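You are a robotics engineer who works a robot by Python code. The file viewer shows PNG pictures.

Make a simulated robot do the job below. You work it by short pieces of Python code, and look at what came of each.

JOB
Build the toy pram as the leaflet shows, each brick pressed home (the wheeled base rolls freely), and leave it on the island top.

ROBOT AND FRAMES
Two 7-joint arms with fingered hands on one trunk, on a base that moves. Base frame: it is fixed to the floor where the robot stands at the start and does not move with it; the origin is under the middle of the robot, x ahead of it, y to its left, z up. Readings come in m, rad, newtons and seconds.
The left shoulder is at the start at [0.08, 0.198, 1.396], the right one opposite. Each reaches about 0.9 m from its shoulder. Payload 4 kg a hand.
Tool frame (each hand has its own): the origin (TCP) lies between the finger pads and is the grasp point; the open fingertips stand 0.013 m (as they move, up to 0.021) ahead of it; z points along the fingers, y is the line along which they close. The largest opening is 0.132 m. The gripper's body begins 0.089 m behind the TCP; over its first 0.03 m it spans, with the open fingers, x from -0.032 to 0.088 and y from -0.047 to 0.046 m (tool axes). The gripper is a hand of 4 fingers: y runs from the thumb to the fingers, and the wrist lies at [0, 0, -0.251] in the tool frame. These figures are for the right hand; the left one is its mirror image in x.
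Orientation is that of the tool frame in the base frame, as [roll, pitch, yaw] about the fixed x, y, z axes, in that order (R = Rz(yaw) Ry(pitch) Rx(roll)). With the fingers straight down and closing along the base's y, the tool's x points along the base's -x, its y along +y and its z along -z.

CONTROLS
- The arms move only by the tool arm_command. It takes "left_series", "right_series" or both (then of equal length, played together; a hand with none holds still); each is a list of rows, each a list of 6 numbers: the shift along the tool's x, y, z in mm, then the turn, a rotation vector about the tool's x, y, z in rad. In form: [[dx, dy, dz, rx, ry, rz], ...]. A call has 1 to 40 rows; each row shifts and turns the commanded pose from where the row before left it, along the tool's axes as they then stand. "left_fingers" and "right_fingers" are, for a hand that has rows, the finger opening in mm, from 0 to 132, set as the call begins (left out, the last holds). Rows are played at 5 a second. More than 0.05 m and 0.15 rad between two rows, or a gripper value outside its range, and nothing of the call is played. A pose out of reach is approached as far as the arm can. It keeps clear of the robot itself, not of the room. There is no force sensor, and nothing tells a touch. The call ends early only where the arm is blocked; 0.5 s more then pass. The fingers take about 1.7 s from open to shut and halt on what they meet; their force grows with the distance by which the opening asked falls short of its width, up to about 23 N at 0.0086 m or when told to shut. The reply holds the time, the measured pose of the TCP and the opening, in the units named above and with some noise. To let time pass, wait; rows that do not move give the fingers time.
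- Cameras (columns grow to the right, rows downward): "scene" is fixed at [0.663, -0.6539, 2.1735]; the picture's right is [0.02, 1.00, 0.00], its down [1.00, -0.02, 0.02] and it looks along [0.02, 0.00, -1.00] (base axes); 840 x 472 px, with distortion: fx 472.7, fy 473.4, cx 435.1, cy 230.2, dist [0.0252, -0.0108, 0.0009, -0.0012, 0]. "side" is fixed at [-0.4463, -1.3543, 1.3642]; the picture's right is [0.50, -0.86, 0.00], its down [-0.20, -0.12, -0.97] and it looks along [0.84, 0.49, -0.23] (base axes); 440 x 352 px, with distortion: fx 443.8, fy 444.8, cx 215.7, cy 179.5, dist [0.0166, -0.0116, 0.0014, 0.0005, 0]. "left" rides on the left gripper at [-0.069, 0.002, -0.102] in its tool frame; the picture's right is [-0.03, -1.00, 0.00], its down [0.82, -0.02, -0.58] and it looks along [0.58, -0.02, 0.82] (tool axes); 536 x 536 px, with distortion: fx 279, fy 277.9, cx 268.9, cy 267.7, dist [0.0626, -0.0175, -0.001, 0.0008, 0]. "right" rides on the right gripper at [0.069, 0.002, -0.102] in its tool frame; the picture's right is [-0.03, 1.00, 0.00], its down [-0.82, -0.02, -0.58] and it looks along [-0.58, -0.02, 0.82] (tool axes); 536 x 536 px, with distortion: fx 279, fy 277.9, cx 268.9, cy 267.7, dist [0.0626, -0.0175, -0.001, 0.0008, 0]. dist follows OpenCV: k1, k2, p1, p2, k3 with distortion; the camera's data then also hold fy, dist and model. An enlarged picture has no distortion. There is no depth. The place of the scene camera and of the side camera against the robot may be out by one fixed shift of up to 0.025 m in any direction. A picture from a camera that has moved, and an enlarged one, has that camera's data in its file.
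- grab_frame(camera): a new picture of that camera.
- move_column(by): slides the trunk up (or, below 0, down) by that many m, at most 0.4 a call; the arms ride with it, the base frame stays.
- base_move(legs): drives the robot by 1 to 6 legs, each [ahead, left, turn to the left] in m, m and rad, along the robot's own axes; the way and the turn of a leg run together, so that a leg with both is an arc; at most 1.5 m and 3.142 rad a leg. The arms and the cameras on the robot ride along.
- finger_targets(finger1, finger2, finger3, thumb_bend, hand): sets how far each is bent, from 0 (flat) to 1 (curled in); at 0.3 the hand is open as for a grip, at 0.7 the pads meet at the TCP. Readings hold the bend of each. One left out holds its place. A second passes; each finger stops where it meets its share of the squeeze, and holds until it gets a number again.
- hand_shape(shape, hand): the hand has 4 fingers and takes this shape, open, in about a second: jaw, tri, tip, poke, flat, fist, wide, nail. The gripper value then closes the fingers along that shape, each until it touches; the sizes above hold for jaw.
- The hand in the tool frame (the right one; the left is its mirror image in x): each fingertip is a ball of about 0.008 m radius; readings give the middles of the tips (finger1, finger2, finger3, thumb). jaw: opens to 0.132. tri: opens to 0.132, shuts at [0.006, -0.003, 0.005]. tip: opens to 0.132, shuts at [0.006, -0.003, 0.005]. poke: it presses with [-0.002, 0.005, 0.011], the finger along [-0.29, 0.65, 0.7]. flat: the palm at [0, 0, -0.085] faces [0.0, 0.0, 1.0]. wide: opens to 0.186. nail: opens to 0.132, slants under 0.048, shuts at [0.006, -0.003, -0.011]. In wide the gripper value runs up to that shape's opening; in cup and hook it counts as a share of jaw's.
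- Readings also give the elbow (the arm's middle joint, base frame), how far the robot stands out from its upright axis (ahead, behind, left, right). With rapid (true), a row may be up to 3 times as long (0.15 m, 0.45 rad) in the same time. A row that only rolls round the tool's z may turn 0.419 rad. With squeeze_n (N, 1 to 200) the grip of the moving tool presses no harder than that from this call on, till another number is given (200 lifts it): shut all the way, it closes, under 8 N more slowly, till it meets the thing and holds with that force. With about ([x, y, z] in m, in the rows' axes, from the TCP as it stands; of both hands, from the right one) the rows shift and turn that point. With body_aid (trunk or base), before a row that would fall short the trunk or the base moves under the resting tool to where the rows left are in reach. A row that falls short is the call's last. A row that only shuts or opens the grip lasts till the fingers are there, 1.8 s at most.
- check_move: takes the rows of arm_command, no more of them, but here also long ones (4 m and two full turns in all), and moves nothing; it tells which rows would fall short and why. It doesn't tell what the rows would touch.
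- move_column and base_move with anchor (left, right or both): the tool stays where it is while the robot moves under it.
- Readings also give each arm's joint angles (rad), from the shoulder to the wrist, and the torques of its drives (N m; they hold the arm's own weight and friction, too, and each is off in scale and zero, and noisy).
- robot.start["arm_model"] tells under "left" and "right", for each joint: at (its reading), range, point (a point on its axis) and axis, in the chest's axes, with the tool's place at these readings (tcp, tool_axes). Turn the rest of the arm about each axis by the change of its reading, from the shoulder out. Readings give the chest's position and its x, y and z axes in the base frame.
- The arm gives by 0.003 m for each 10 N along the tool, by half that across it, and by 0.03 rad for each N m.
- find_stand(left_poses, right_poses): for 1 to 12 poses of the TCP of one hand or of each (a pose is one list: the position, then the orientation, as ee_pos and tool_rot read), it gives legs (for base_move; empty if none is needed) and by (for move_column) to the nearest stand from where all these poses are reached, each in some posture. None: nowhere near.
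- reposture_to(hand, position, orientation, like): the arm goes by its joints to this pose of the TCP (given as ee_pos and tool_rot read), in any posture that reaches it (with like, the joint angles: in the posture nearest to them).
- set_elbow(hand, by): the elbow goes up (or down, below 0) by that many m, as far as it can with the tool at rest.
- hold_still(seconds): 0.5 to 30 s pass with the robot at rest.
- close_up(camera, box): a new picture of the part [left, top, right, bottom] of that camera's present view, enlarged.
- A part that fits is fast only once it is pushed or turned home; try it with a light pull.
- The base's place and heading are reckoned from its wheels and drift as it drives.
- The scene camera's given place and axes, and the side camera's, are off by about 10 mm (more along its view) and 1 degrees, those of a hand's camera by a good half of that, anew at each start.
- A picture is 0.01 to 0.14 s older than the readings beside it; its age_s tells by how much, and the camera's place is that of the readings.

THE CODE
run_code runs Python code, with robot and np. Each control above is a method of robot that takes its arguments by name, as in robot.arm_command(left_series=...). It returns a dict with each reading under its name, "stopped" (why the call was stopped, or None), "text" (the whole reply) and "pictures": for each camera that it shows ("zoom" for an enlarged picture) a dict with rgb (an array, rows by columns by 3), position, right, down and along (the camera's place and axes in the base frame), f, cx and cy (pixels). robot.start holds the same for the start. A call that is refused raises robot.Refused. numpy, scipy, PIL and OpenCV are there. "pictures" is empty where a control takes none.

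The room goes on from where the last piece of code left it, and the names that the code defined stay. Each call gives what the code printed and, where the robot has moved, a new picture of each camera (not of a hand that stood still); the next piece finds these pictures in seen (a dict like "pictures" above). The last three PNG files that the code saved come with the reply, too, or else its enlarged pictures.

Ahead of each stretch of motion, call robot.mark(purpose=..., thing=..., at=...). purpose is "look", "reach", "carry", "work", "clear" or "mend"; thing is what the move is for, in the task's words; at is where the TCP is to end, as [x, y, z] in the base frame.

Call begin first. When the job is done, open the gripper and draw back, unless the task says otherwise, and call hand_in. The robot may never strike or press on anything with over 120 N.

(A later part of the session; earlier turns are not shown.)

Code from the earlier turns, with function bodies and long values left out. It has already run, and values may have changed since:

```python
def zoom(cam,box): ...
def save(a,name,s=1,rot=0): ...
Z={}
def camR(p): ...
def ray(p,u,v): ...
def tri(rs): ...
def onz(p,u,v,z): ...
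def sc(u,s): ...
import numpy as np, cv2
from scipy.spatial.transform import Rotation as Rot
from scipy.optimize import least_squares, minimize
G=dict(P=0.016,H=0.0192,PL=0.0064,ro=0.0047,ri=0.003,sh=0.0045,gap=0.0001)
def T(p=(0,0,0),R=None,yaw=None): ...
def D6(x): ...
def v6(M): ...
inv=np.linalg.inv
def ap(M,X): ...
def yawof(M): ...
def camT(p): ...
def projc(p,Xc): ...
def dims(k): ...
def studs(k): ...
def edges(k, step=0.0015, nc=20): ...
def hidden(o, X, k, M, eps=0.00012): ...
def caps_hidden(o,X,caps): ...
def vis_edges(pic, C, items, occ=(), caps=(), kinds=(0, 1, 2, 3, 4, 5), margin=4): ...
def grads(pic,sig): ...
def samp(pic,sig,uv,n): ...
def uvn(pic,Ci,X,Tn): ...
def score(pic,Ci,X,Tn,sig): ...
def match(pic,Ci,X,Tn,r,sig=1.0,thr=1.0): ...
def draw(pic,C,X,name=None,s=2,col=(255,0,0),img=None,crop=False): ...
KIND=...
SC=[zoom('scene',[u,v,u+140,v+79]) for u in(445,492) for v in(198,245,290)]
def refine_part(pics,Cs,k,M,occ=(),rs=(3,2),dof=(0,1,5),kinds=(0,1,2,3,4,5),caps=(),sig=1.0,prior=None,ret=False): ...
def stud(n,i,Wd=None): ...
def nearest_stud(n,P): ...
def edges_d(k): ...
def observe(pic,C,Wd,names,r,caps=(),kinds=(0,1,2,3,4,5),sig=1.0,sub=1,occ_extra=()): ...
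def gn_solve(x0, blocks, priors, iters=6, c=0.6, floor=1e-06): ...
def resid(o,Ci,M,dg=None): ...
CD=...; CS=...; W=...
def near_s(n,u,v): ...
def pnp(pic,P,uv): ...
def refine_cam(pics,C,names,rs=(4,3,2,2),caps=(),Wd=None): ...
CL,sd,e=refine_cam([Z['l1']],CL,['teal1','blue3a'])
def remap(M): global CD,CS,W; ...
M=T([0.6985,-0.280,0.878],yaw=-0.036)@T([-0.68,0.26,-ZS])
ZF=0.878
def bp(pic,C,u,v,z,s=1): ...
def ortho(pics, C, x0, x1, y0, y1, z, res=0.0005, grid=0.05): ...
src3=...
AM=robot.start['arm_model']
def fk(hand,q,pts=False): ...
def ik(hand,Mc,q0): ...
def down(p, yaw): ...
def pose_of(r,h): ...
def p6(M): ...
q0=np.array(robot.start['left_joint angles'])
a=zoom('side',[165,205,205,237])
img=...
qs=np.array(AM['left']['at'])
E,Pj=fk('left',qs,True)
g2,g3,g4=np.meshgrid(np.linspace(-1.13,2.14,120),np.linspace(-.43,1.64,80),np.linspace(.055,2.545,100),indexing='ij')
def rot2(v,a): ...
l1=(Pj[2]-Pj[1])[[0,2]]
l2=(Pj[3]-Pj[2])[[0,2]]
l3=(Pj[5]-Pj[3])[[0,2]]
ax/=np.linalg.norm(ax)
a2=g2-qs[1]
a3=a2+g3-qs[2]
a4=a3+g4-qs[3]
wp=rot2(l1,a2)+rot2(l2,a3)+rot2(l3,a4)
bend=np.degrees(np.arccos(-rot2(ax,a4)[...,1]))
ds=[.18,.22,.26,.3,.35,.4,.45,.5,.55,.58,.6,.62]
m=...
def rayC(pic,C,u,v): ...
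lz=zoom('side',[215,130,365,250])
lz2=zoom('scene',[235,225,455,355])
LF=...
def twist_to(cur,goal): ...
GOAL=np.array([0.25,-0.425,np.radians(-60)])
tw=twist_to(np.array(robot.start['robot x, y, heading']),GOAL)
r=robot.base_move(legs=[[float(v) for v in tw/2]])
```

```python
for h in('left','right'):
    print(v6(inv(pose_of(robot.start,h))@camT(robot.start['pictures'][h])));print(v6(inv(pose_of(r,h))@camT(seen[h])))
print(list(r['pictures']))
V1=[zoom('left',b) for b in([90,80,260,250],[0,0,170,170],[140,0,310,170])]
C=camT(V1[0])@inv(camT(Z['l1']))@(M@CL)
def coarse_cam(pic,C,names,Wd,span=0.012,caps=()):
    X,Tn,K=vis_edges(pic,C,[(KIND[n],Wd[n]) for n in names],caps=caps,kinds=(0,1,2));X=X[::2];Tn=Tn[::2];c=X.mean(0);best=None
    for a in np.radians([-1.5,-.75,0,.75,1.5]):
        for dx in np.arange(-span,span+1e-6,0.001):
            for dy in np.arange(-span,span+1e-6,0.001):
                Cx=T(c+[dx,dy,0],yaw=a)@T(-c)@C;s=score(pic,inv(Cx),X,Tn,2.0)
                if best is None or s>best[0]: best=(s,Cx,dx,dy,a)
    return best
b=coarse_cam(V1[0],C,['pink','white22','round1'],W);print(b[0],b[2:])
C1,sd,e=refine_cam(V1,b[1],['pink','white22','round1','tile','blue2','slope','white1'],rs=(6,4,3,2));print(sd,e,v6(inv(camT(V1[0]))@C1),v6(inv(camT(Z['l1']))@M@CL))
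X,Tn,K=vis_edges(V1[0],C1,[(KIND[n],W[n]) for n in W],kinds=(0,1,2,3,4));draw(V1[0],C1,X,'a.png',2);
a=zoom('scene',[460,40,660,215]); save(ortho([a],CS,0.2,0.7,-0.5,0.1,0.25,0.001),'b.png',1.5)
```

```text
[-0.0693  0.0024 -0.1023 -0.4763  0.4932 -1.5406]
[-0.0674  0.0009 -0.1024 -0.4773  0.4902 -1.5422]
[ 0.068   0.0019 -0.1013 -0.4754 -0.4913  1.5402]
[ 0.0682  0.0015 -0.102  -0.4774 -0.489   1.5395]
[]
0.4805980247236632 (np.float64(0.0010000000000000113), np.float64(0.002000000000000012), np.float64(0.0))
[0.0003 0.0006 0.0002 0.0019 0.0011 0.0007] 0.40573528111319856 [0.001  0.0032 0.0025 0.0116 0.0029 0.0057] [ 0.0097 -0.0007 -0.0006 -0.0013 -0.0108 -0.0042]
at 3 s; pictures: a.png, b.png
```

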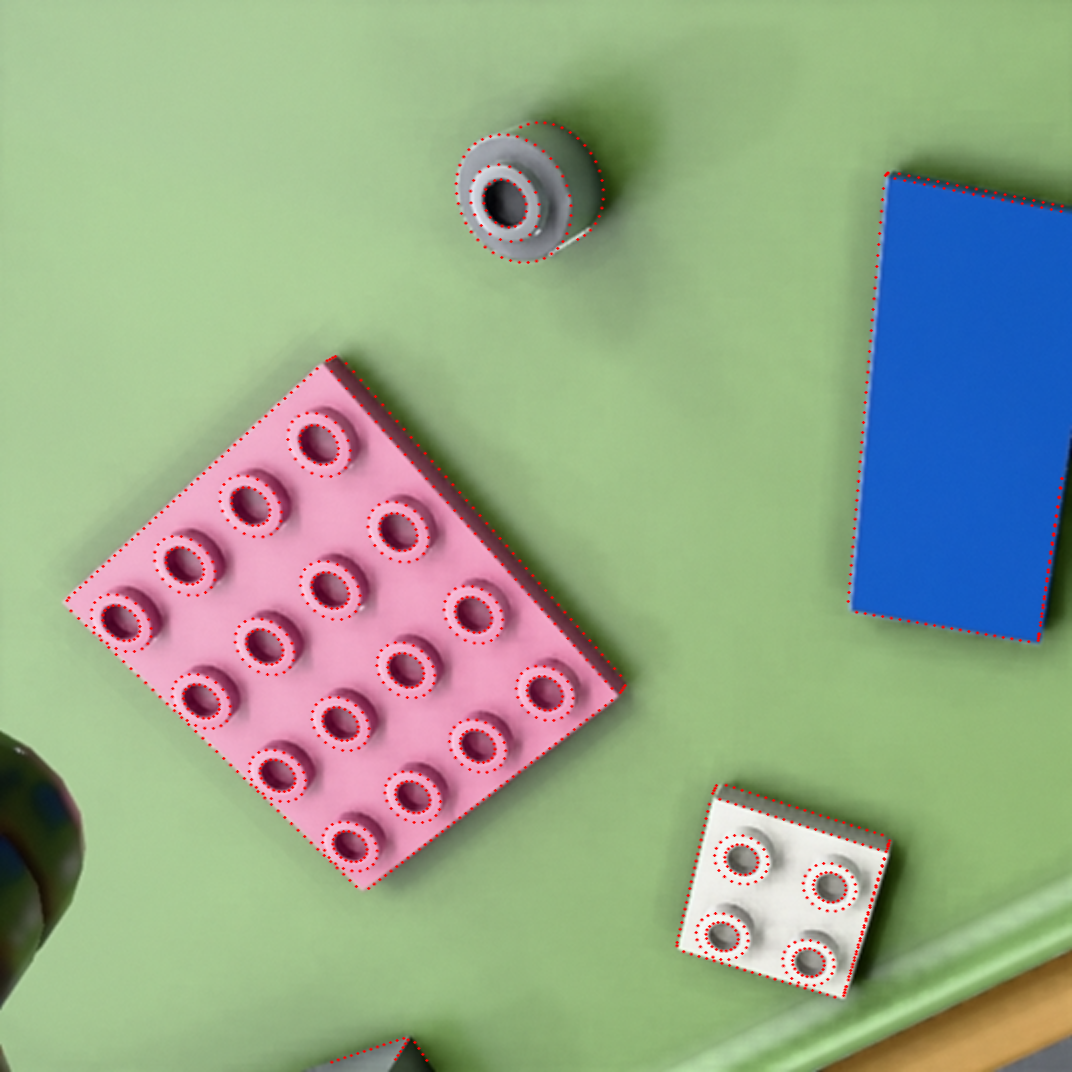

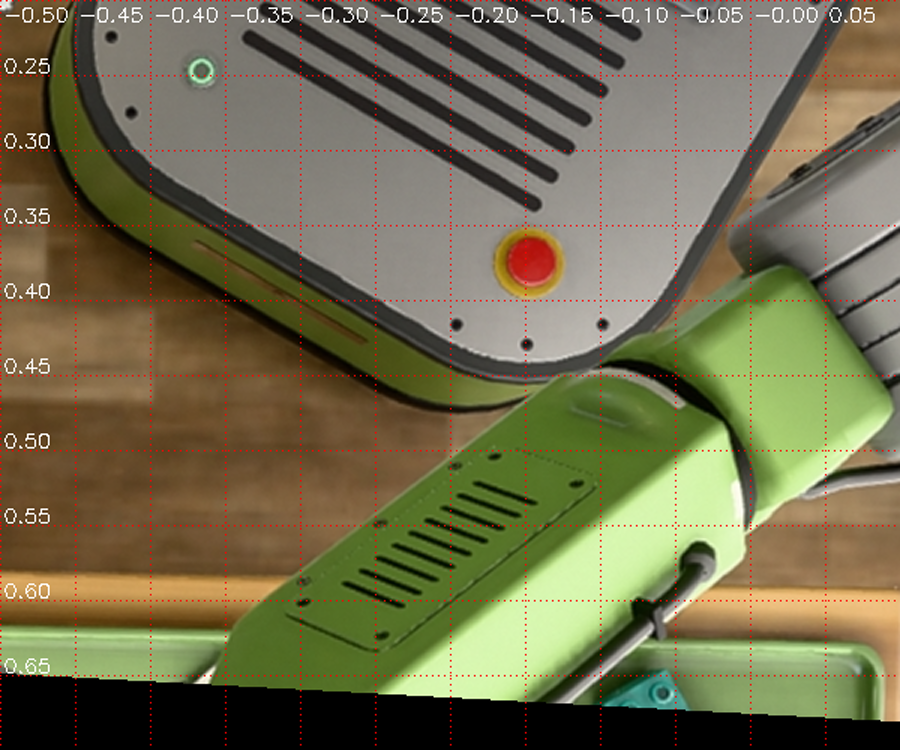

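```python
src4=r'''
LOG=[];CMD={};LAST={}
def rd(r,tag=''):
    LOG.append((tag,{k:v for k,v in r.items() if k not in('pictures','text')},{h:CMD[h].copy() for h in CMD}));LAST.update(LOG[-1][1]);return r
def hd(M): return np.arctan2(-M[1,0],-M[0,0])   # heading of the left hand's camera side
def dn(p,h): return down(p,h+np.pi)
def near_ang(a,ref,per=2*np.pi): return a+per*np.round((ref-a)/per)
def curve(pts,rad=0.05,n=400):
    pts=[np.array(p,float) for p in pts];out=[pts[0]]
    for i in range(1,len(pts)-1):
        a,b,c=pts[i-1:i+2];la=np.linalg.norm(a-b);lc=np.linalg.norm(c-b)
        if la<1e-6 or lc<1e-6: continue
        p0=b+(a-b)*min(rad/la,0.7 if i==1 else .5);p2=b+(c-b)*min(rad/lc,0.7 if i==len(pts)-2 else .5)
        t=np.linspace(0,1,20)[:,None];out+=list((1-t)**2*p0+2*t*(1-t)*b+t*t*p2)
    out.append(pts[-1]);out=np.array(out);s=np.r_[0,np.cumsum(np.linalg.norm(np.diff(out,axis=0),axis=1)+1e-12)]
    u=np.linspace(0,s[-1],n);return np.stack([np.interp(u,s,out[:,i]) for i in range(3)],1),s[-1]
def plan(M0,M1,via=(),v=0.04,w=0.135,rad=0.05,turn=(0.,1.),dyaw=None,nmin=2):
    P,L=curve([M0[:3,3]]+list(via)+[M1[:3,3]],rad);u=np.linspace(0,1,len(P))
    if dyaw is None: dyaw=near_ang(hd(M1)-hd(M0),0)
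    Rz=lambda a:Rot.from_euler('z',a).as_matrix()
    rest=Rot.from_matrix((Rz(dyaw)@M0[:3,:3]).T@M1[:3,:3]).as_rotvec()
    g=np.clip((u-turn[0])/(turn[1]-turn[0]),0,1);g=np.convolve(np.r_[np.zeros(15),g,np.ones(15)],np.ones(31)/31,'valid');g=(g-g[0])/(g[-1]-g[0])
    ang=np.hypot(dyaw,np.linalg.norm(rest))
    c=np.r_[0,np.cumsum(np.maximum(L*np.diff(u)/v,ang*np.diff(g)/w)+1e-9)]
    ramp=min(2.5,max(1,c[-1]));n=max(nmin,int(np.ceil(c[-1]+ramp-0.5)))
    t=np.arange(n)+.5;sp_=np.minimum(1,np.minimum(t,n-t)/ramp);sp_=np.cumsum(sp_)/sp_.sum()*c[-1]
    uu=np.interp(sp_,c,u);gg=np.interp(uu,u,g)
    out=[T([np.interp(x,u,P[:,i]) for i in range(3)],Rz(dyaw*y)@M0[:3,:3]@Rot.from_rotvec(rest*y).as_matrix()) for x,y in zip(uu,gg)];out[-1]=M1.copy();return out
def rows_of(M0,Ms):
    R=[]
    for Mx in Ms:
        d=v6(inv(M0)@Mx);R.append([float(x) for x in np.r_[d[:3]*1000,d[3:]]]);M0=Mx
    return R
def go(Ms,fingers=None,hand='left',tag='',**kw):
    rows=rows_of(CMD[hand],Ms);assert len(rows)<=40,len(rows)
    a={hand+'_series':rows};a.update(kw)
    if fingers is not None: a[hand+'_fingers']=float(fingers)
    r=robot.arm_command(**a);CMD[hand]=Ms[-1].copy();rd(r,tag)
    e=r[hand+'_ee_pos']-CMD[hand][:3,3]
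    print(tag,'rows',len(rows),'t',r['time_s'],'err mm',np.round(e*1000,1),'open',round(r[hand+'_opening']*1000,1),'stopped',r['stopped'])
    if r['stopped'] or np.linalg.norm(e)>0.02: print(r['text'])
    return r
def check(Ms,hand='left'):
    r=robot.check_move(**{hand+'_series':rows_of(CMD[hand],Ms)});return r['text']
def hand_spheres(op):
    S=[];y=op/2+0.008
    for sx in(-.018,.018):
        for sy in(-1,1):
            S+=[((sx,sy*y,0.009),0.009),((sx,sy*y,-0.012),0.011),((sx,sy*(y+.004),-0.04),0.013),((sx,sy*(y+.03)/2,-0.065),0.013)]
    for z in(-0.105,-0.13):
        for sx in(-.015,.015):
            for sy in(-.027,.027): S.append(((sx,sy,z),0.024))
    S+=[((-0.072,0,-0.107),0.023),((-.05,0,-.118),0.02),((0.04,0,-0.13),0.024),((0,0,-0.165),0.042),((0,0,-0.2),0.05),((0,0,-0.25),0.06)]
    return np.array([s[0] for s in S]),np.array([s[1] for s in S])
def leaf_clear(Ms,op):
    S,R=hand_spheres(op);a=LFQ[0];e1=LFQ[1]-a;e2=LFQ[2]-a;best=1
    for Mx in Ms:
        P=ap(Mx,S)-a;s=np.clip(P@e1/(e1@e1),0,1);t=np.clip(P@e2/(e2@e2),0,1)
        best=min(best,(np.linalg.norm(P-np.outer(s,e1)-np.outer(t,e2),axis=1)-R).min())
    return best
'''
open('mot.py','w').write(src4);exec(src4)
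LFQ=np.array([LF[2][0],LF[3][0],LF[0][0]])
CMD['left']=dn(r['left_ee_pos'],hd(pose_of(r,'left')));CMD['right']=pose_of(r,'right');rd(r)
Ms=plan(CMD['left'],dn([0.84,-0.37,1.02],np.radians(35)))
print(len(Ms),leaf_clear(Ms,0.132),check(Ms))
```

```text
11 0.12856121174440488 every row is in reach
left fingertips at the last pose, as now bent (base frame): [[0.81, -0.296, 1.018], [0.781, -0.316, 1.017], [0.866, -0.437, 1.017], [0.895, -0.417, 1.017]]
at 3 s; pictures: scene, side
```

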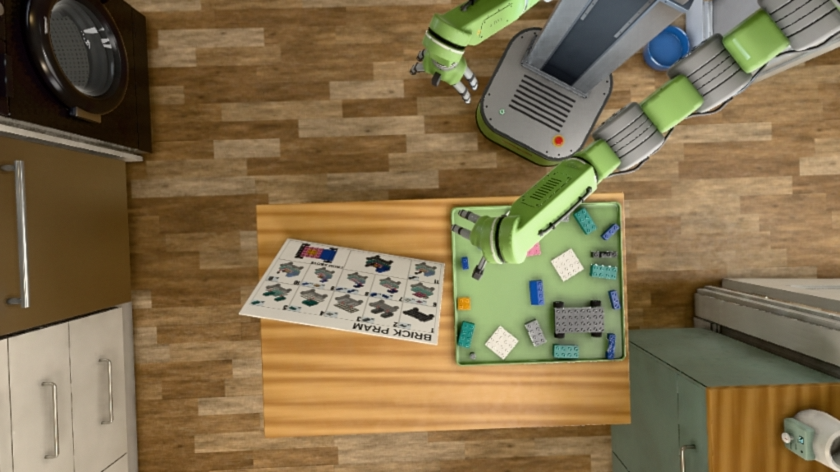

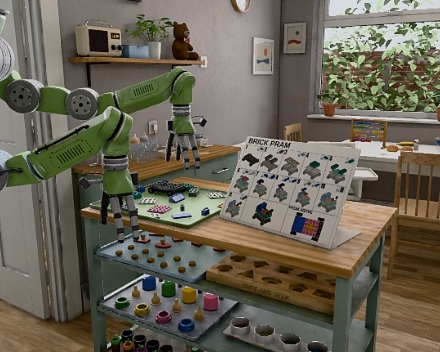

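```python
r=go(Ms,fingers=80,tag='toward base')
GOAL=np.array([0.262,-0.425,np.radians(-60)])
tw=twist_to(np.array(r['robot x, y, heading']),GOAL);print(tw)
r=robot.base_move(legs=[[float(v) for v in tw]],anchor='left');rd(r,'drive')
print(r['text'])
```

```text
toward base rows 11 t 5.8 err mm [-1.7  4.3  1.8] open 79.5 stopped None
[ 0.2283 -0.1148 -0.5162]
time_s: 11.6
left_ee_pos: [0.8394, -0.3719, 1.0223]
left_tool_rot: [-3.14, -0.002, -2.544]
left_opening: 0.0796
left_shape: jaw
left_bend: [0.46, 0.46, 0.46, 0.47]
left_fingertips: [[-0.0184, 0.0472, 0.0064], [0.0173, 0.0467, 0.0062], [0.0183, -0.0482, 0.0063], [-0.0179, -0.0478, 0.0052]]
left_joint angles: [1.131, -0.476, 1.356, 1.164, 1.911, 2.794, -2.278]
left_joint torques: [-0.5, 8.39, 12.88, 8.67, 0.22, -0.12, 0.29]
left_elbow: [0.5507, -0.3899, 1.1659]
right_ee_pos: [0.1642, -0.8709, 0.9874]
right_tool_rot: [-3.141, -0.001, 2.083]
right_opening: 0.132
right_shape: jaw
right_bend: [0.3, 0.3, 0.3, 0.3]
right_fingertips: [[0.0183, 0.0737, 0.0052], [-0.0182, 0.0734, 0.0047], [-0.018, -0.0738, 0.0047], [0.0184, -0.0743, 0.0053]]
right_joint angles: [0.4, -0.73, 1.178, 1.585, 1.934, 2.766, -0.037]
right_joint torques: [0.07, 4.49, 10.35, 6.78, 0.01, -0.06, 0.1]
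right_elbow: [0.1292, -0.5839, 1.1325]
trunk travel left (down, up): [-0.805, 0.035]
robot x, y, heading: [0.2629, -0.4252, -1.058]
stands out: [0.389, 0.275, 0.622, 0.39]
chest position: [0.265, -0.4239, 1.3957]
chest axes: [[0.49, -0.8717, -0.0005], [0.8717, 0.49, -0.0005], [0.0007, -0.0002, 1.0]]
at 12 s; pictures: scene, right, left, side
```

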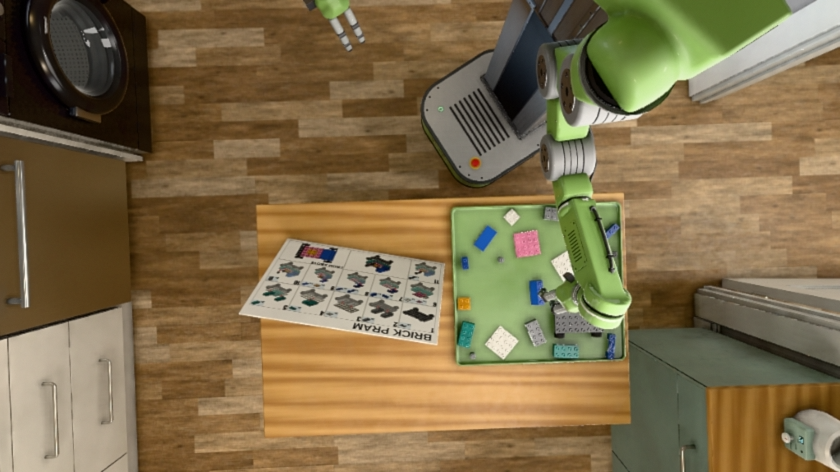

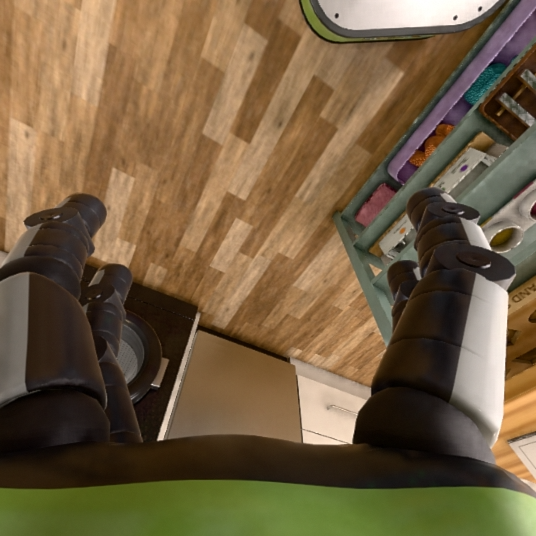

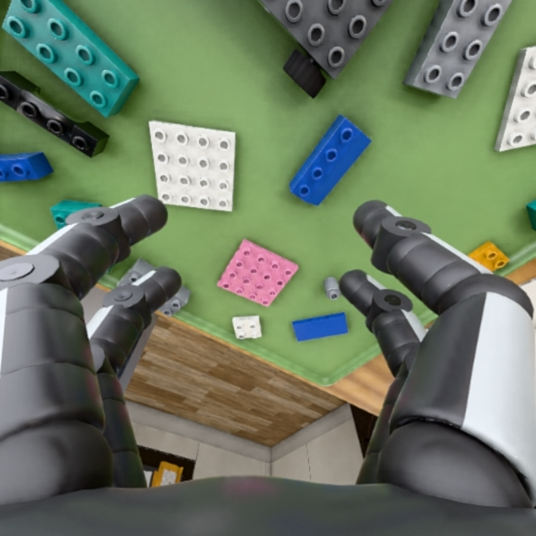

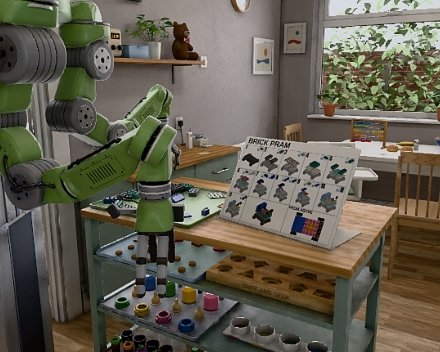

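```python
src5=r'''
def fcaps(Mt,tips,grow=0.0):
    caps=[]
    for t in tips:
        t=np.array(t);s=np.sign(t[1]);y=abs(t[1])
        k1=np.array([t[0],s*(y+0.009*min(1,(0.085-y)/0.04)),t[2]-0.021]);k2=np.array([t[0],s*(0.034+0.42*y),-0.045]);k3=np.array([t[0],s*0.033,-0.085])
        for a,b,r0,r1 in((t,k1,.0088,.0115),(k1,k2,.0115,.014),(k2,k3,.014,.014)):
            for u in np.linspace(0,1,6): caps.append((ap(Mt,a+(b-a)*u),r0+(r1-r0)*u+grow))
    return caps
def box_for(P,C,pic,pad=6,mins=90):
    uv=projc(pic,ap(inv(C),P));lo=uv.min(0)-pad;hi=uv.max(0)+pad;Hh,Wi=pic['rgb'].shape[:2]
    lo=np.maximum(lo,0);hi=np.minimum(hi,[Wi,Hh]);c=(lo+hi)/2;s=max((hi-lo).max(),mins)*np.array([1,Hh/Wi if Hh!=Wi else 1])
    if Hh!=Wi: s=max(hi[0]-lo[0],(hi[1]-lo[1])*Wi/Hh,Wi/6)*np.array([1,Hh/Wi])
    lo=np.clip(c-s/2,0,np.array([Wi,Hh])-s);return np.round(np.r_[lo,lo+s])
def corners(k,M):
    a,b,h=dims(k);return ap(M,[[x,y,z] for x in(-a,a) for y in(-b,b) for z in(0,h+G['sh'])])
'''
open('vis3.py','w').write(src5);exec(src5)
HE0=np.mean([v6(inv(pose_of(robot.start,'left'))@camT(robot.start['pictures']['left'])),v6(inv(pose_of(r,'left'))@camT(seen['left'])),v6(inv(pose_of(LOG[0][1],'left'))@camT(V1[0]))],0);print(HE0)
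HE0=D6(np.r_[-0.0686,0.0018,-0.102,HE0[3:]])
LP=dict(seen['left'])
V2=[zoom('left',b) for b in([130,100,330,300],[0,0,190,190],[220,0,420,200],[346,0,536,190],[200,210,360,370])]
Cg=camT(V2[0]);C=Cg@inv(camT(V1[0]))@C1
caps=fcaps(Cg@inv(HE0),r['left_fingertips'])
b=coarse_cam(V2[0],C,['pink','white1'],W,caps=caps);print(b[0],b[2:])
C2,sd,e=refine_cam(V2[:1],b[1],['pink','white1','slope'],rs=(8,6,4,3),caps=caps)
C2,sd,e=refine_cam(V2,C2,list(W),rs=(6,4,3,2),caps=fcaps(C2@inv(HE0),r['left_fingertips']));print(sd,e,v6(inv(Cg)@C2))
X,Tn,K=vis_edges(LP,C2,[(KIND[n],W[n]) for n in W],kinds=(0,2,3,4));img=draw(LP,C2,X,None,2.5)
for c,rr in caps:
    pc=ap(inv(Cg),c)
    if pc[2]>0.03: cv2.circle(img,tuple(int(v) for v in projc(LP,pc)*2.5),int(rr/np.linalg.norm(pc)*279*2.5),(255,255,0),1)
save(img,'a.png')
```

```text
[-0.0688  0.0019 -0.1022 -0.4773  0.4906 -1.5411]
0.5060097302341885 (np.float64(-0.0019999999999999914), np.float64(0.006000000000000016), np.float64(0.0))
[0.0001 0.0001 0.     0.0003 0.0003 0.0002] 0.4013997264154363 [-0.0059 -0.0039  0.0021 -0.0046  0.0065 -0.0031]
at 12 s; pictures: a.png
```

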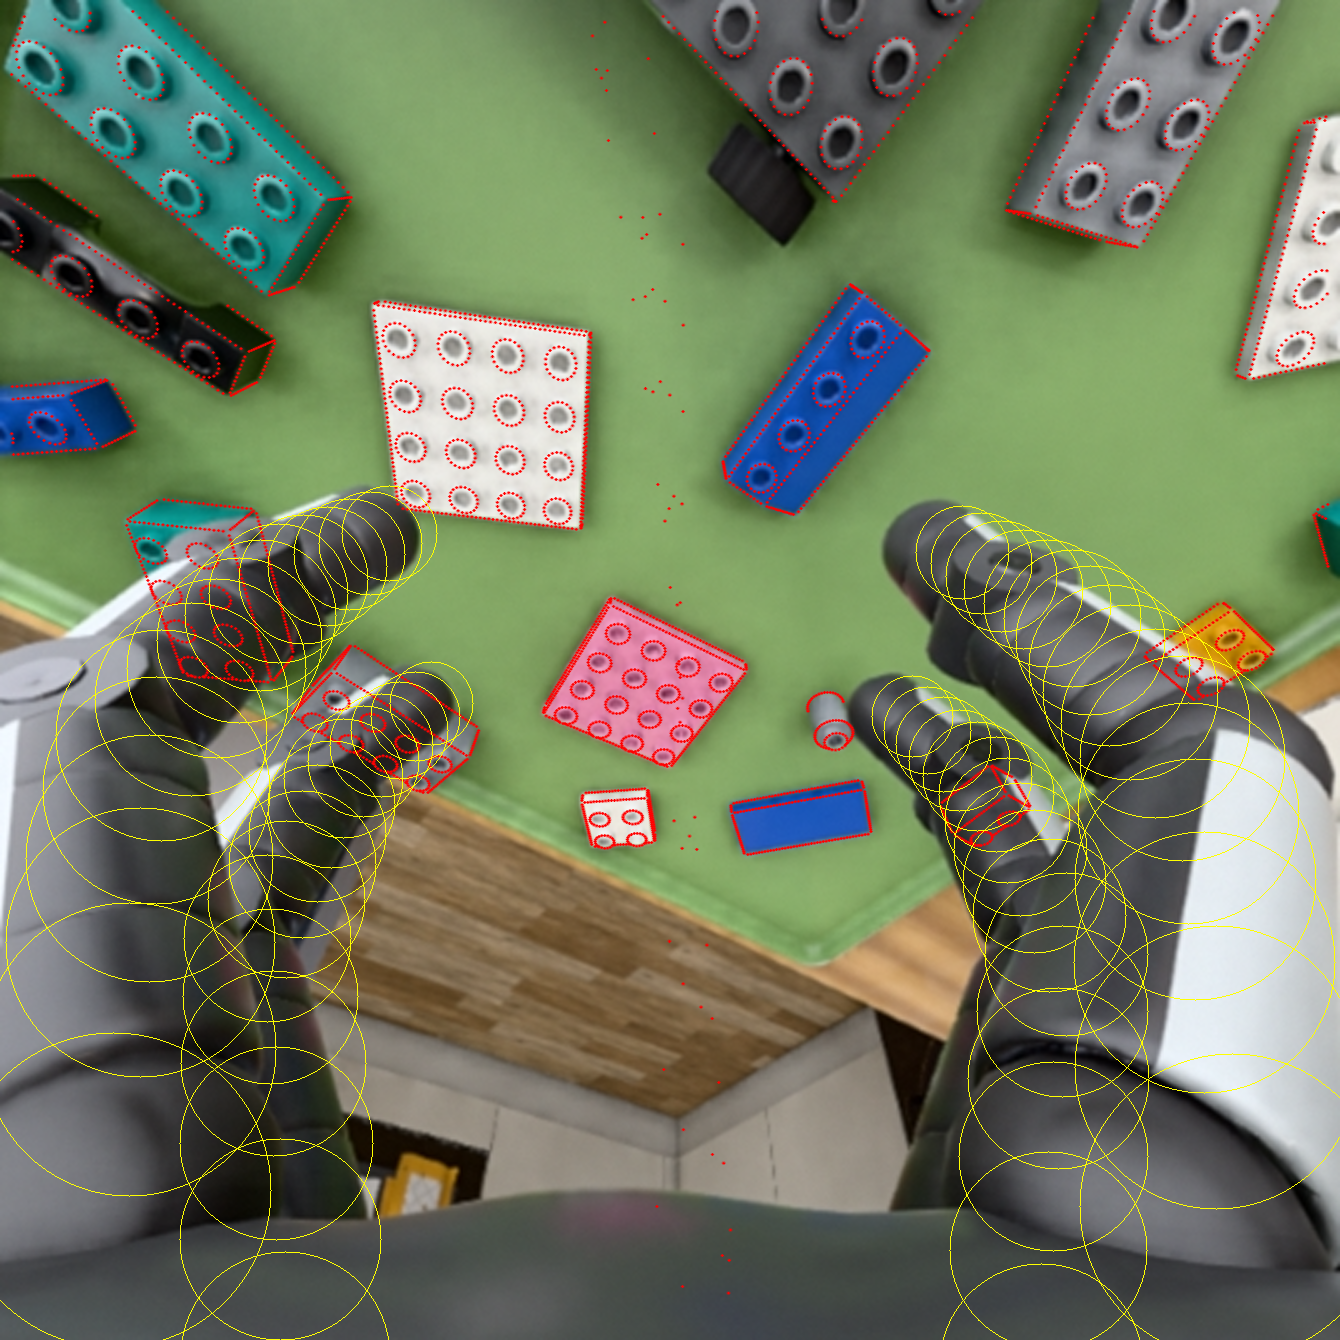

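```python
FT=[zoom('left',[100,185,210,295]),zoom('left',[320,185,430,295])]
tips0=np.array(r['left_fingertips'])
def ball_outline(c,o,rad,n=72):
    d=c-o;L=np.linalg.norm(d);d/=L;a=np.cross(d,[0,1,0]);a/=np.linalg.norm(a);b=np.cross(d,a);t=np.arange(n)*2*np.pi/n
    rr=rad*np.sqrt(1-(rad/L)**2);cc=c-d*rad*rad/L
    return cc+rr*(np.outer(np.cos(t),a)+np.outer(np.sin(t),b)),np.outer(-np.sin(t),a)+np.outer(np.cos(t),b)
HE=HE0@T([0.0035,0.001,0])
ims=[]
for p in FT:
    X=np.vstack([ball_outline(t,HE[:3,3],0.008)[0] for t in tips0]);ims.append(draw(p,HE,X,None,1.6))
save(np.hstack(ims),'a.png')
```

```text
at 12 s; pictures: a.png
```

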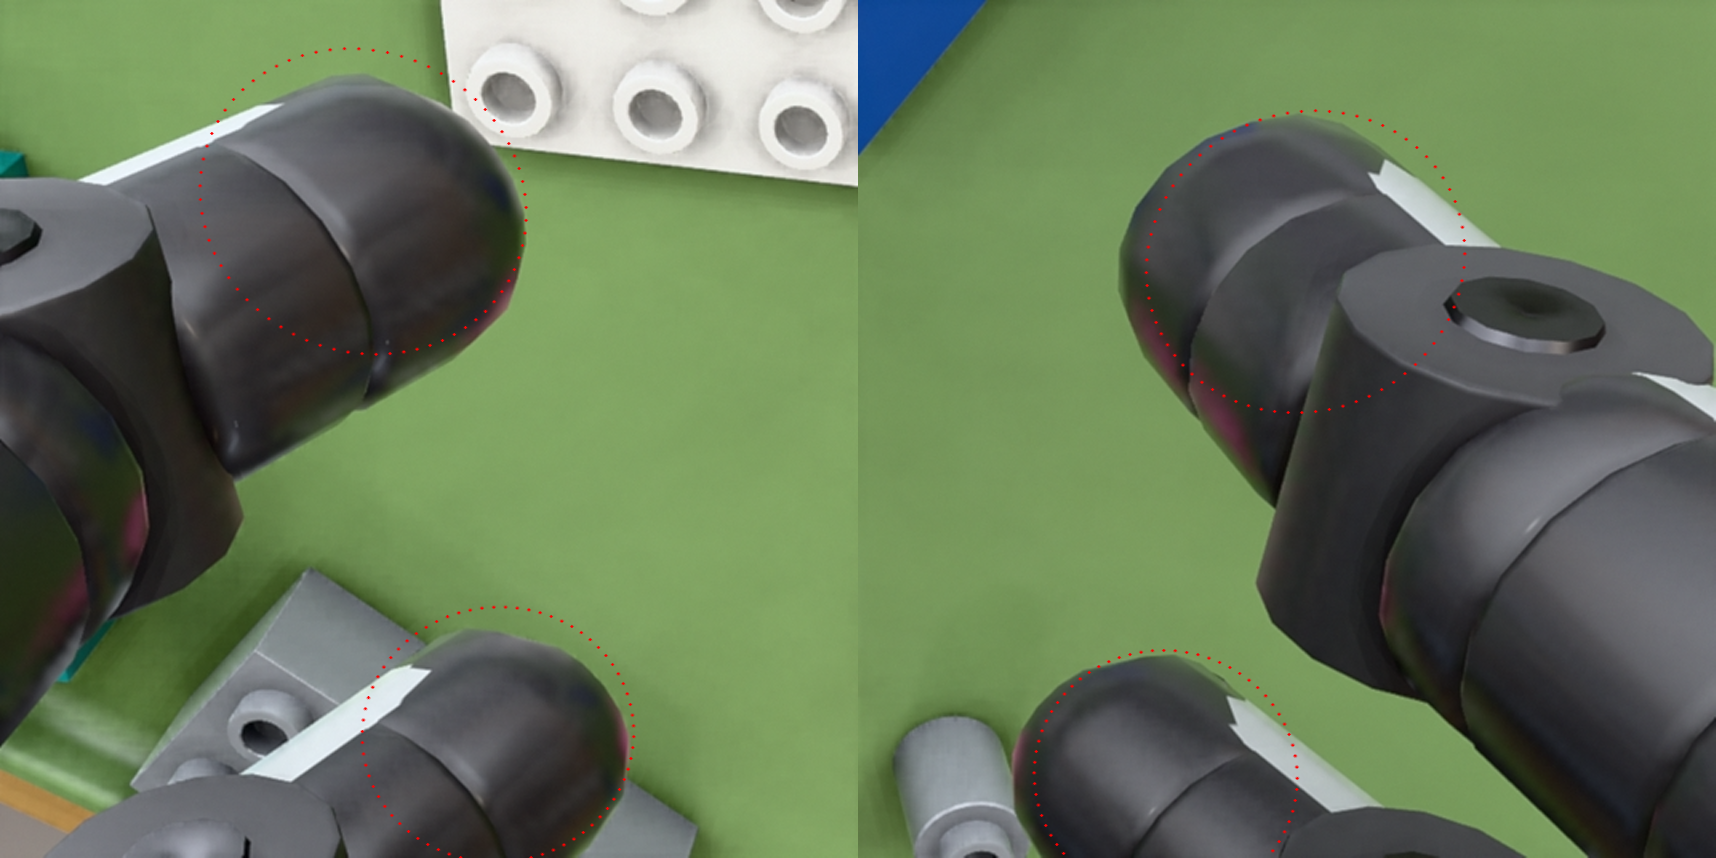

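```python
def ball_obs(pics,HEx,tips,r_=14,rad=0.0078):
    out=[]
    for p in pics:
        for t in tips:
            X,Tn=ball_outline(t,HEx[:3,3],rad);uv=projc(p,ap(inv(HEx),X));c=projc(p,ap(inv(HEx),t));back=projc(p,ap(inv(HEx),t+[0,np.sign(t[1])*0.003,-0.01]))-c
            ok=((uv-c)@back/np.linalg.norm(back)<0.15*np.linalg.norm(uv-c,axis=1))&(uv.min(1)>r_+3)&(uv.max(1)<533-r_)
            if ok.sum()<10: continue
            m,q,n,w=match(p,inv(HEx),X[ok],Tn[ok],r_,1.5,2.0);out.append((p,t,q[m]))
    return out
def ball_res(o,HEx,rad=0.0078):
    p,t,q=o;d=np.c_[(q-[p['cx'],p['cy']])/p['f'],np.ones(len(q))];d/=np.linalg.norm(d,axis=1,keepdims=True)
    return (np.linalg.norm(np.cross(ap(inv(HEx),t),d),axis=1)-rad)*1000
VIEWS=[(Cg,C2)]
def calib(balls):
    global HE
    def f(x):
        He=HE0@D6(x[:6]);Mw=T(x[6:9],yaw=x[9]);R=[]
        for Cg_,Cw in VIEWS:
            e=v6(inv(Cg_@inv(HE0)@He)@Mw@Cw);R+=[e[:3]/0.0004,e[3:]/0.0015]
        R+=[np.arctan(ball_res(o,He)/0.7)*0.7/0.5/np.sqrt(len(o[2])/2) for o in balls]
        return np.concatenate(R+[x[:3]/0.005,x[3:6]/0.008])
    s=least_squares(f,np.r_[v6(inv(HE0)@HE),0,0,0,0],x_scale=1e-3);HE=HE0@D6(s.x[:6]);Mw=T(s.x[6:9],yaw=s.x[9])
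    print('he',s.x[:6],'sd',np.sqrt(np.diag(inv(s.jac.T@s.jac)))[:6]);print('view res',np.round(s.fun[:6*len(VIEWS)].reshape(-1,6)*[.4,.4,.4,1.5,1.5,1.5],1))
    return Mw
HE=HE0@T([0.0042,0.0,0])
for r_ in(20,14,10):
    BALLS=ball_obs(FT,HE,tips0,r_);Mw=calib(BALLS)
print([np.round(np.median(ball_res(o,HE)),2) for o in BALLS],v6(Mw),HE[:3,3])
def apply_map(Mw):
    global VIEWS,ZF,LFQ
    remap(Mw);VIEWS=[(a,Mw@b) for a,b in VIEWS];ZF+=Mw[2,3];LFQ=ap(Mw,LFQ)
apply_map(Mw);print(ZF,W['base'][:3,3],np.degrees(yawof(W['base'])))
ims=[]
for p in FT:
    X=np.vstack([ball_outline(t,HE[:3,3],0.0078)[0] for t in tips0]);ims.append(draw(p,HE,X,None,1.2))
save(np.hstack(ims),'a.png')
tool=lambda pic:camT(pic)@inv(HE0)
CMD['left']=tool(V2[0]);print(v6(inv(pose_of(r,'left'))@CMD['left']),Rot.from_matrix(CMD['left'][:3,:3]).as_euler('xyz'))
pre=dn(W['base'][:3,3]+[0,0,0.05],yawof(W['base']))
Ms=plan(CMD['left'],pre,via=[pre[:3,3]+[-0.01,0,0.04]]);print(len(Ms),check(Ms))
```

```text
he [ 0.0043 -0.0002 -0.002  -0.0044  0.0007  0.0051] sd [0.0006 0.0004 0.0009 0.0015 0.0033 0.0042]
view res [[-0.   0.   0.  -0.2 -0.  -0. ]]
he [ 0.0043 -0.0002 -0.002  -0.0044  0.0005  0.0053] sd [0.0005 0.0004 0.0009 0.0015 0.0033 0.0042]
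view res [[-0.   0.   0.  -0.2 -0.  -0. ]]
he [ 0.0043 -0.0003 -0.0021 -0.0044  0.001   0.0047] sd [0.0005 0.0004 0.0009 0.0015 0.0033 0.0042]
view res [[-0.   0.   0.  -0.2 -0.  -0. ]]
[np.float64(0.19), np.float64(-0.24), np.float64(0.09), np.float64(0.3)] [ 0.0087 -0.0001  0.0055  0.      0.     -0.0095] [-0.0701 -0.0024 -0.1036]
0.8835391009091691 [ 0.9501 -0.3086  0.9089] 87.99233450505088
[-0.0012  0.001   0.0002 -0.0017 -0.0006  0.0013] [ 3.1415 -0.0014 -2.5453]
9 every row is in reach
left fingertips at the last pose, as now bent (base frame): [[0.903, -0.291, 0.952], [0.902, -0.327, 0.952], [0.997, -0.33, 0.953], [0.998, -0.294, 0.954]]
at 12 s; pictures: scene, side, a.png
```

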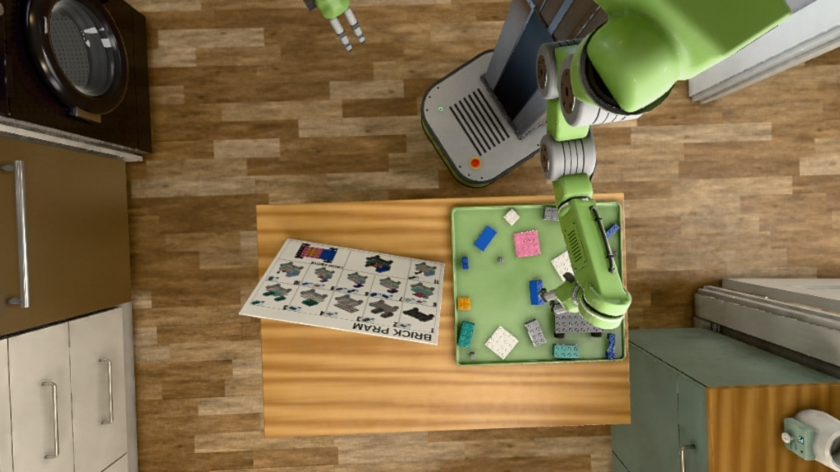

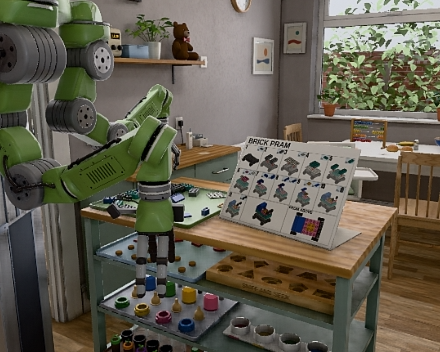

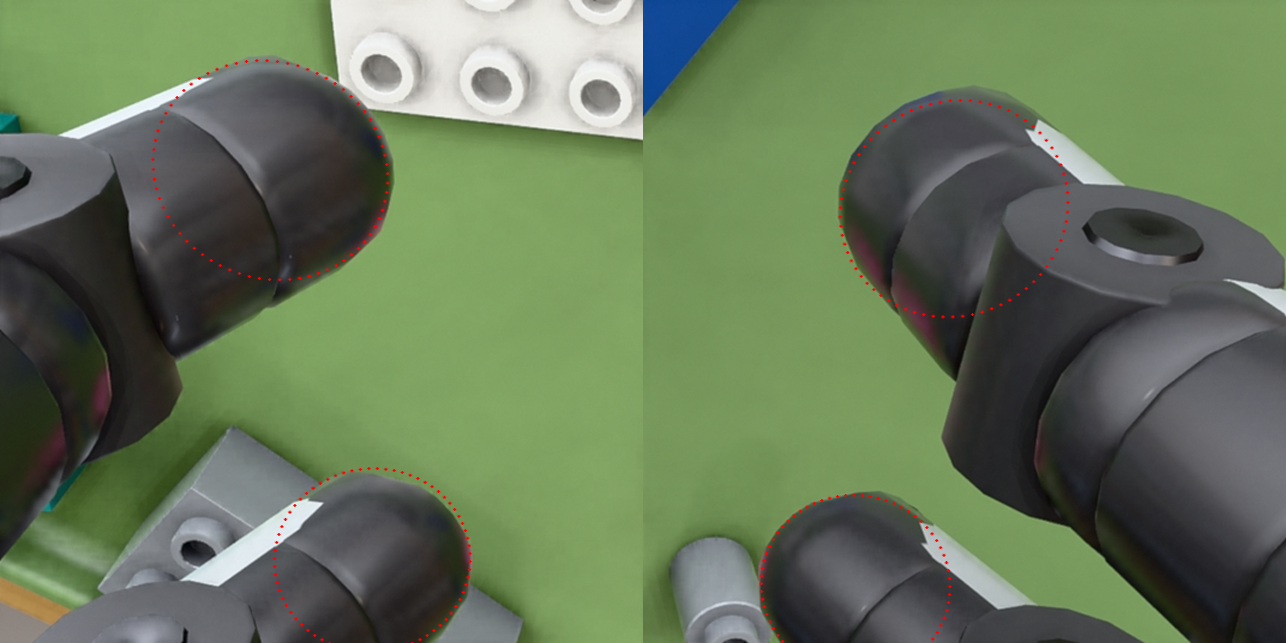

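```python
robot.mark(purpose='reach',thing='wheeled base',at=[float(v) for v in pre[:3,3]-[0,0,0.045]])
r=go(Ms,tag='pre base')
def view(items,HEx=None,extra=()):
    f=robot.grab_frame(camera='left')['pictures']['left'];C=tool(f)@HE;pics=[]
    for k,M_ in items:
        pics.append(zoom('left',box_for(corners(k,M_),C,f,pad=12)))
    return f,pics,C
def fit_view(names,coarse,add=True,span=0.005,Wd=None):
    Wd=Wd or W
    f,pics,C=view([(KIND[n],Wd[n]) for n in names]);caps=fcaps(tool(f),LAST['left_fingertips'])
    b=coarse_cam(pics[0],C,coarse,Wd,span=span,caps=caps)
    Cw,sd,e=refine_cam(pics,b[1],list(Wd),rs=(8,5,3,2),caps=fcaps(b[1]@inv(HE),LAST['left_fingertips']),Wd=Wd)
    print('coarse',round(b[0],2),np.round(b[2:],4),'fit',round(e,2),'sd',sd,'tool err',v6(inv(tool(f))@Cw@inv(HE)))
    if add: VIEWS.append((camT(f),Cw))
    return f,pics,Cw
f,V3,C3=fit_view(['base','grayB','white2','teal3'],['base'])
print('cmd->cam tool',v6(inv(CMD['left'])@tool(f)),'cmd->ee',v6(inv(CMD['left'])@pose_of(r,'left')))
X,Tn,K=vis_edges(V3[0],C3,[(KIND[n],W[n]) for n in W],kinds=(0,1,2,3,4));draw(V3[0],C3,X,'a.png',2);
```

```text
pre base rows 9 t 14.5 err mm [-2.6 -3.7 -0.4] open 79.6 stopped None
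coarse 0.6 [0. 0. 0.] fit 0.44 sd [0.0001 0.0001 0.0001 0.0003 0.0005 0.0004] tool err [-0.0002 -0.0005  0.0004  0.0016  0.0006 -0.0003]
cmd->cam tool [ 0.0016  0.0015 -0.0001 -0.0003 -0.0031  0.0018] cmd->ee [ 0.0038  0.0025  0.0004  0.0006 -0.002   0.0032]
at 14 s; pictures: scene, left, side, a.png
```

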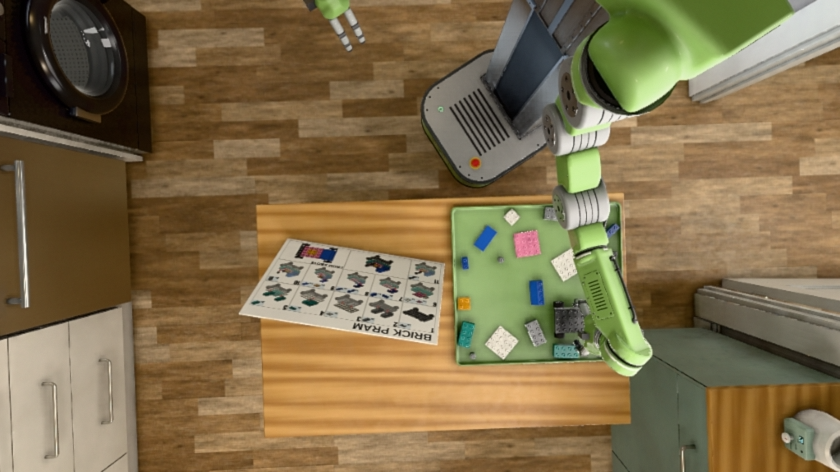

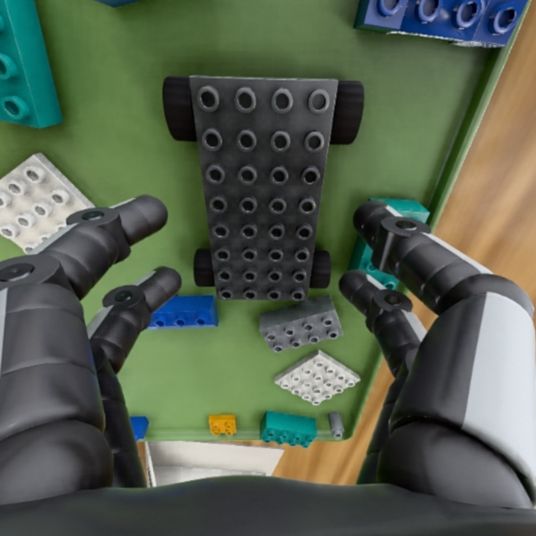

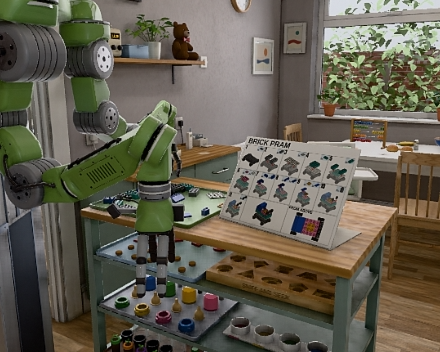

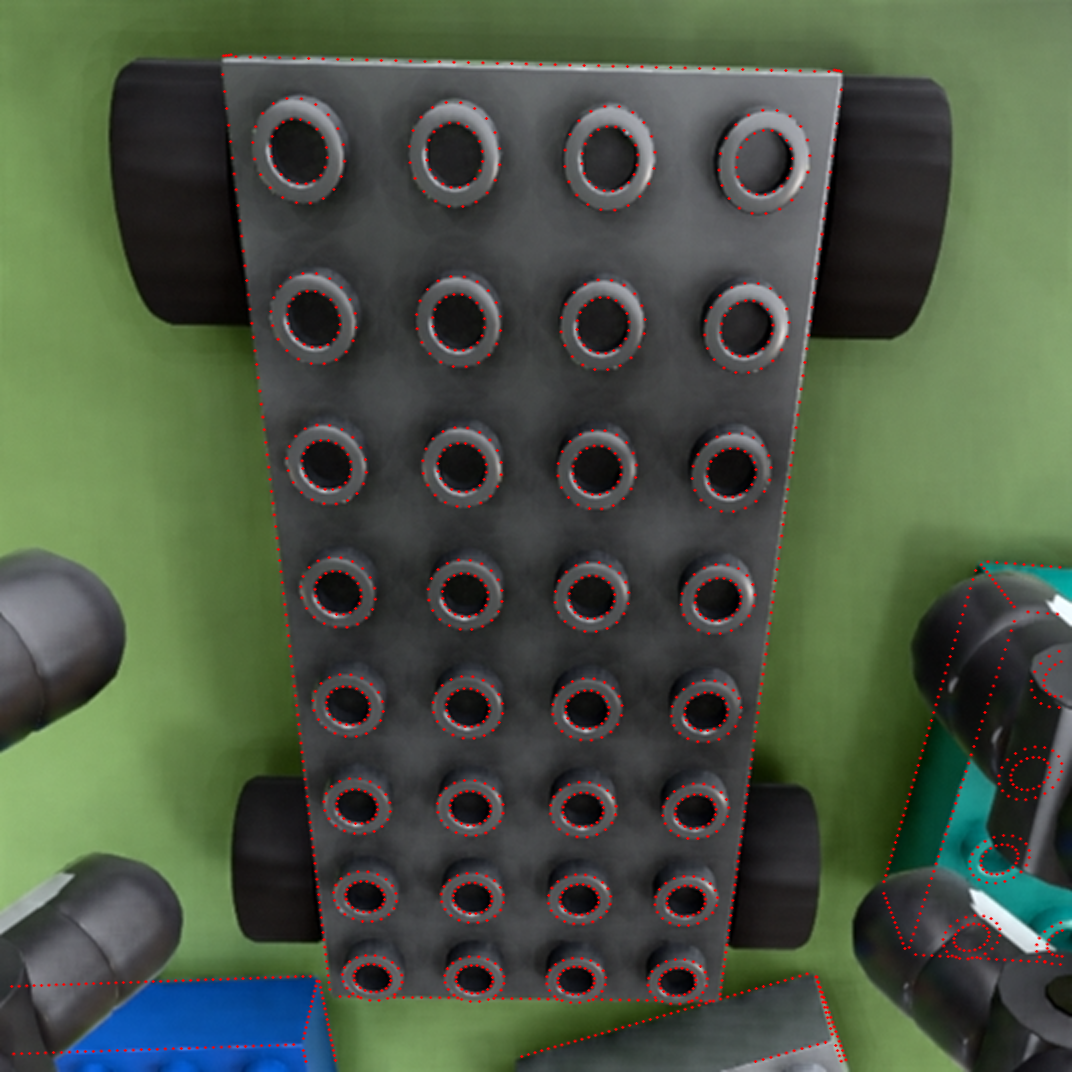

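```python
def aim(target,meas):
    # commanded pose that should bring the measured tool to target
    Mx=target.copy();Mx[:3,3]+=CMD['left'][:3,3]-meas[:3,3];Mx[:3,:3]=CMD['left'][:3,:3]@meas[:3,:3].T@target[:3,:3];return Mx
def now(): return tool(robot.grab_frame(camera='left')['pictures']['left'])
def grip(w,n=1,**kw): return go([CMD['left'].copy()]*n,fingers=w,tag='grip %g'%w,**kw)
tg=dn([*W['base'][:2,3],ZF+0.0315],yawof(W['base']))
r=go(plan(CMD['left'],aim(tg,C3@inv(HE)),v=0.02),tag='down')
print(v6(inv(tg)@now()))
tq0=np.array(r['left_joint torques'])
r=grip(54)
print(r['left_fingertips'],r['left_bend'],v6(inv(tg)@now()))
```

```text
down rows 4 t 15.7 err mm [-0.3 -2.   0.4] open 79.6 stopped None
[ 0.0003  0.0005 -0.0001 -0.0003 -0.002   0.0033]
grip 54 rows 1 t 17.0 err mm [-0.1 -2.4  0.2] open 57.8 stopped None
[[-0.0176, 0.0365, 0.0048], [0.0182, 0.0363, 0.005], [0.018, -0.0374, 0.0043], [-0.0179, -0.0365, 0.0055]] [0.52, 0.53, 0.53, 0.52] [-0.0009  0.0006  0.0001 -0.0026  0.0068  0.0014]
at 17 s; pictures: scene, left, side
```

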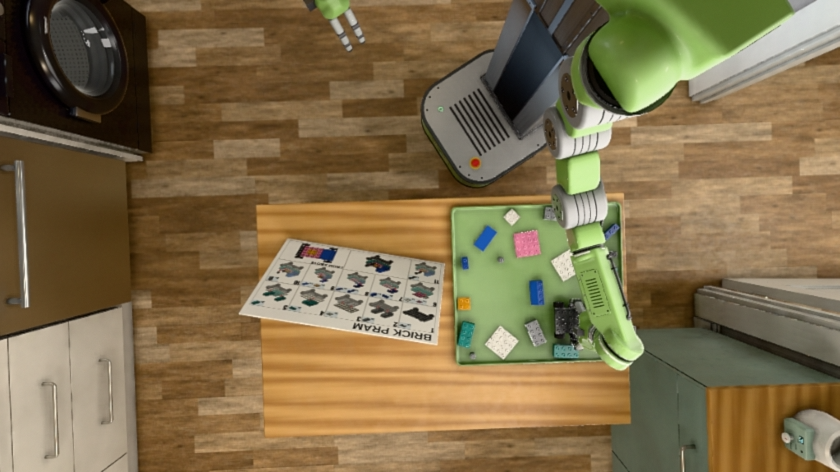

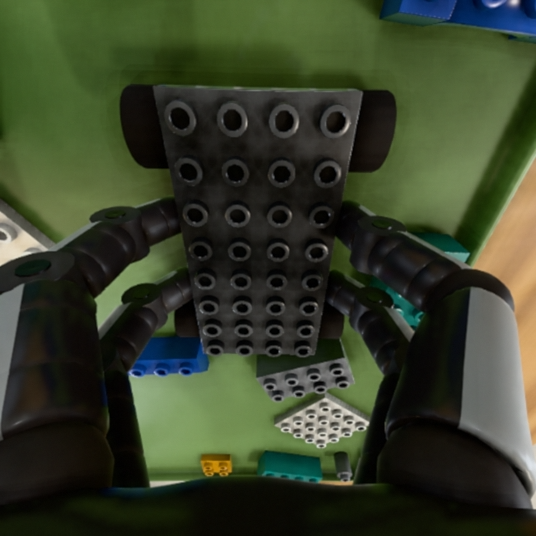

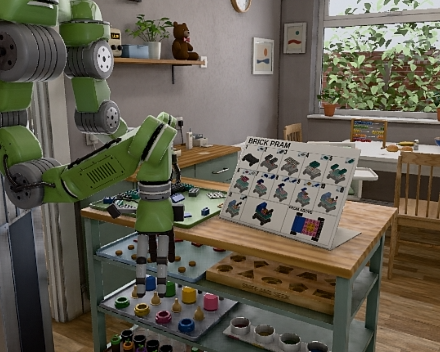

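```python
def coarse_part(pic,C,k,M_,span=0.004,caps=(),yaws=(-3,-1.5,0,1.5,3),step=0.0007,occ=(),zs=(0,),sig=2.5):
    X,Tn,K=vis_edges(pic,C,[(k,M_)],occ,caps,kinds=(0,1,2));Xl=ap(inv(M_),X);Tl=Tn@M_[:3,:3];best=None;Ci=inv(C)
    if len(X)>400: Xl=Xl[::len(X)//300];Tl=Tl[::len(X)//300]
    g=np.arange(-span,span+1e-6,step);Dx=np.array([[a,b,c] for a in g for b in g for c in zs])
    for a in np.radians(yaws):
        Ma=M_@T(yaw=a);s=score(pic,Ci,ap(Ma,Xl)[None]+(Dx@M_[:3,:3].T)[:,None],(Tl@Ma[:3,:3].T)[None],sig);i=s.argmax()
        if best is None or s[i]>best[0]: best=(s[i],M_@T(Dx[i],yaw=a))
    return best
f,pics,C=view([(KIND['base'],W['base']),(KIND['grayB'],W['grayB']),(KIND['white2'],W['white2'])])
caps=fcaps(np.eye(4),LAST['left_fingertips'])
B0=inv(tool(f))@W['base'];s_,B1=coarse_part(pics[0],HE,KIND['base'],B0,caps=caps)
B1,e,N=refine_part(pics[:1],[HE],KIND['base'],B1,rs=(6,4,3,2),dof=range(6),caps=caps);print(s_,e,N,B1,v6(inv(B0)@B1))
ims=[]
for p in(zoom('left',[120,180,240,320]),zoom('left',[290,180,410,320])):
    X=np.vstack([ball_outline(np.array(t),HE[:3,3],0.0078)[0] for t in LAST['left_fingertips']]);p['rgb']=(255*(p['rgb']/255.)**0.6).astype(np.uint8);ims.append(draw(p,HE,X,None,1.4))
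save(np.hstack(ims),'a.png')
```

```text
0.5404846622887447 0.32985775776162196 1756 [[-1.      0.0037 -0.0036 -0.0001]
 [ 0.0037  1.     -0.0001  0.0001]
 [ 0.0036 -0.0001 -1.      0.0051]
 [ 0.      0.      0.      1.    ]] [0.0009 0.0007 0.0009 0.0027 0.0104 0.0023]
at 17 s; pictures: a.png
```

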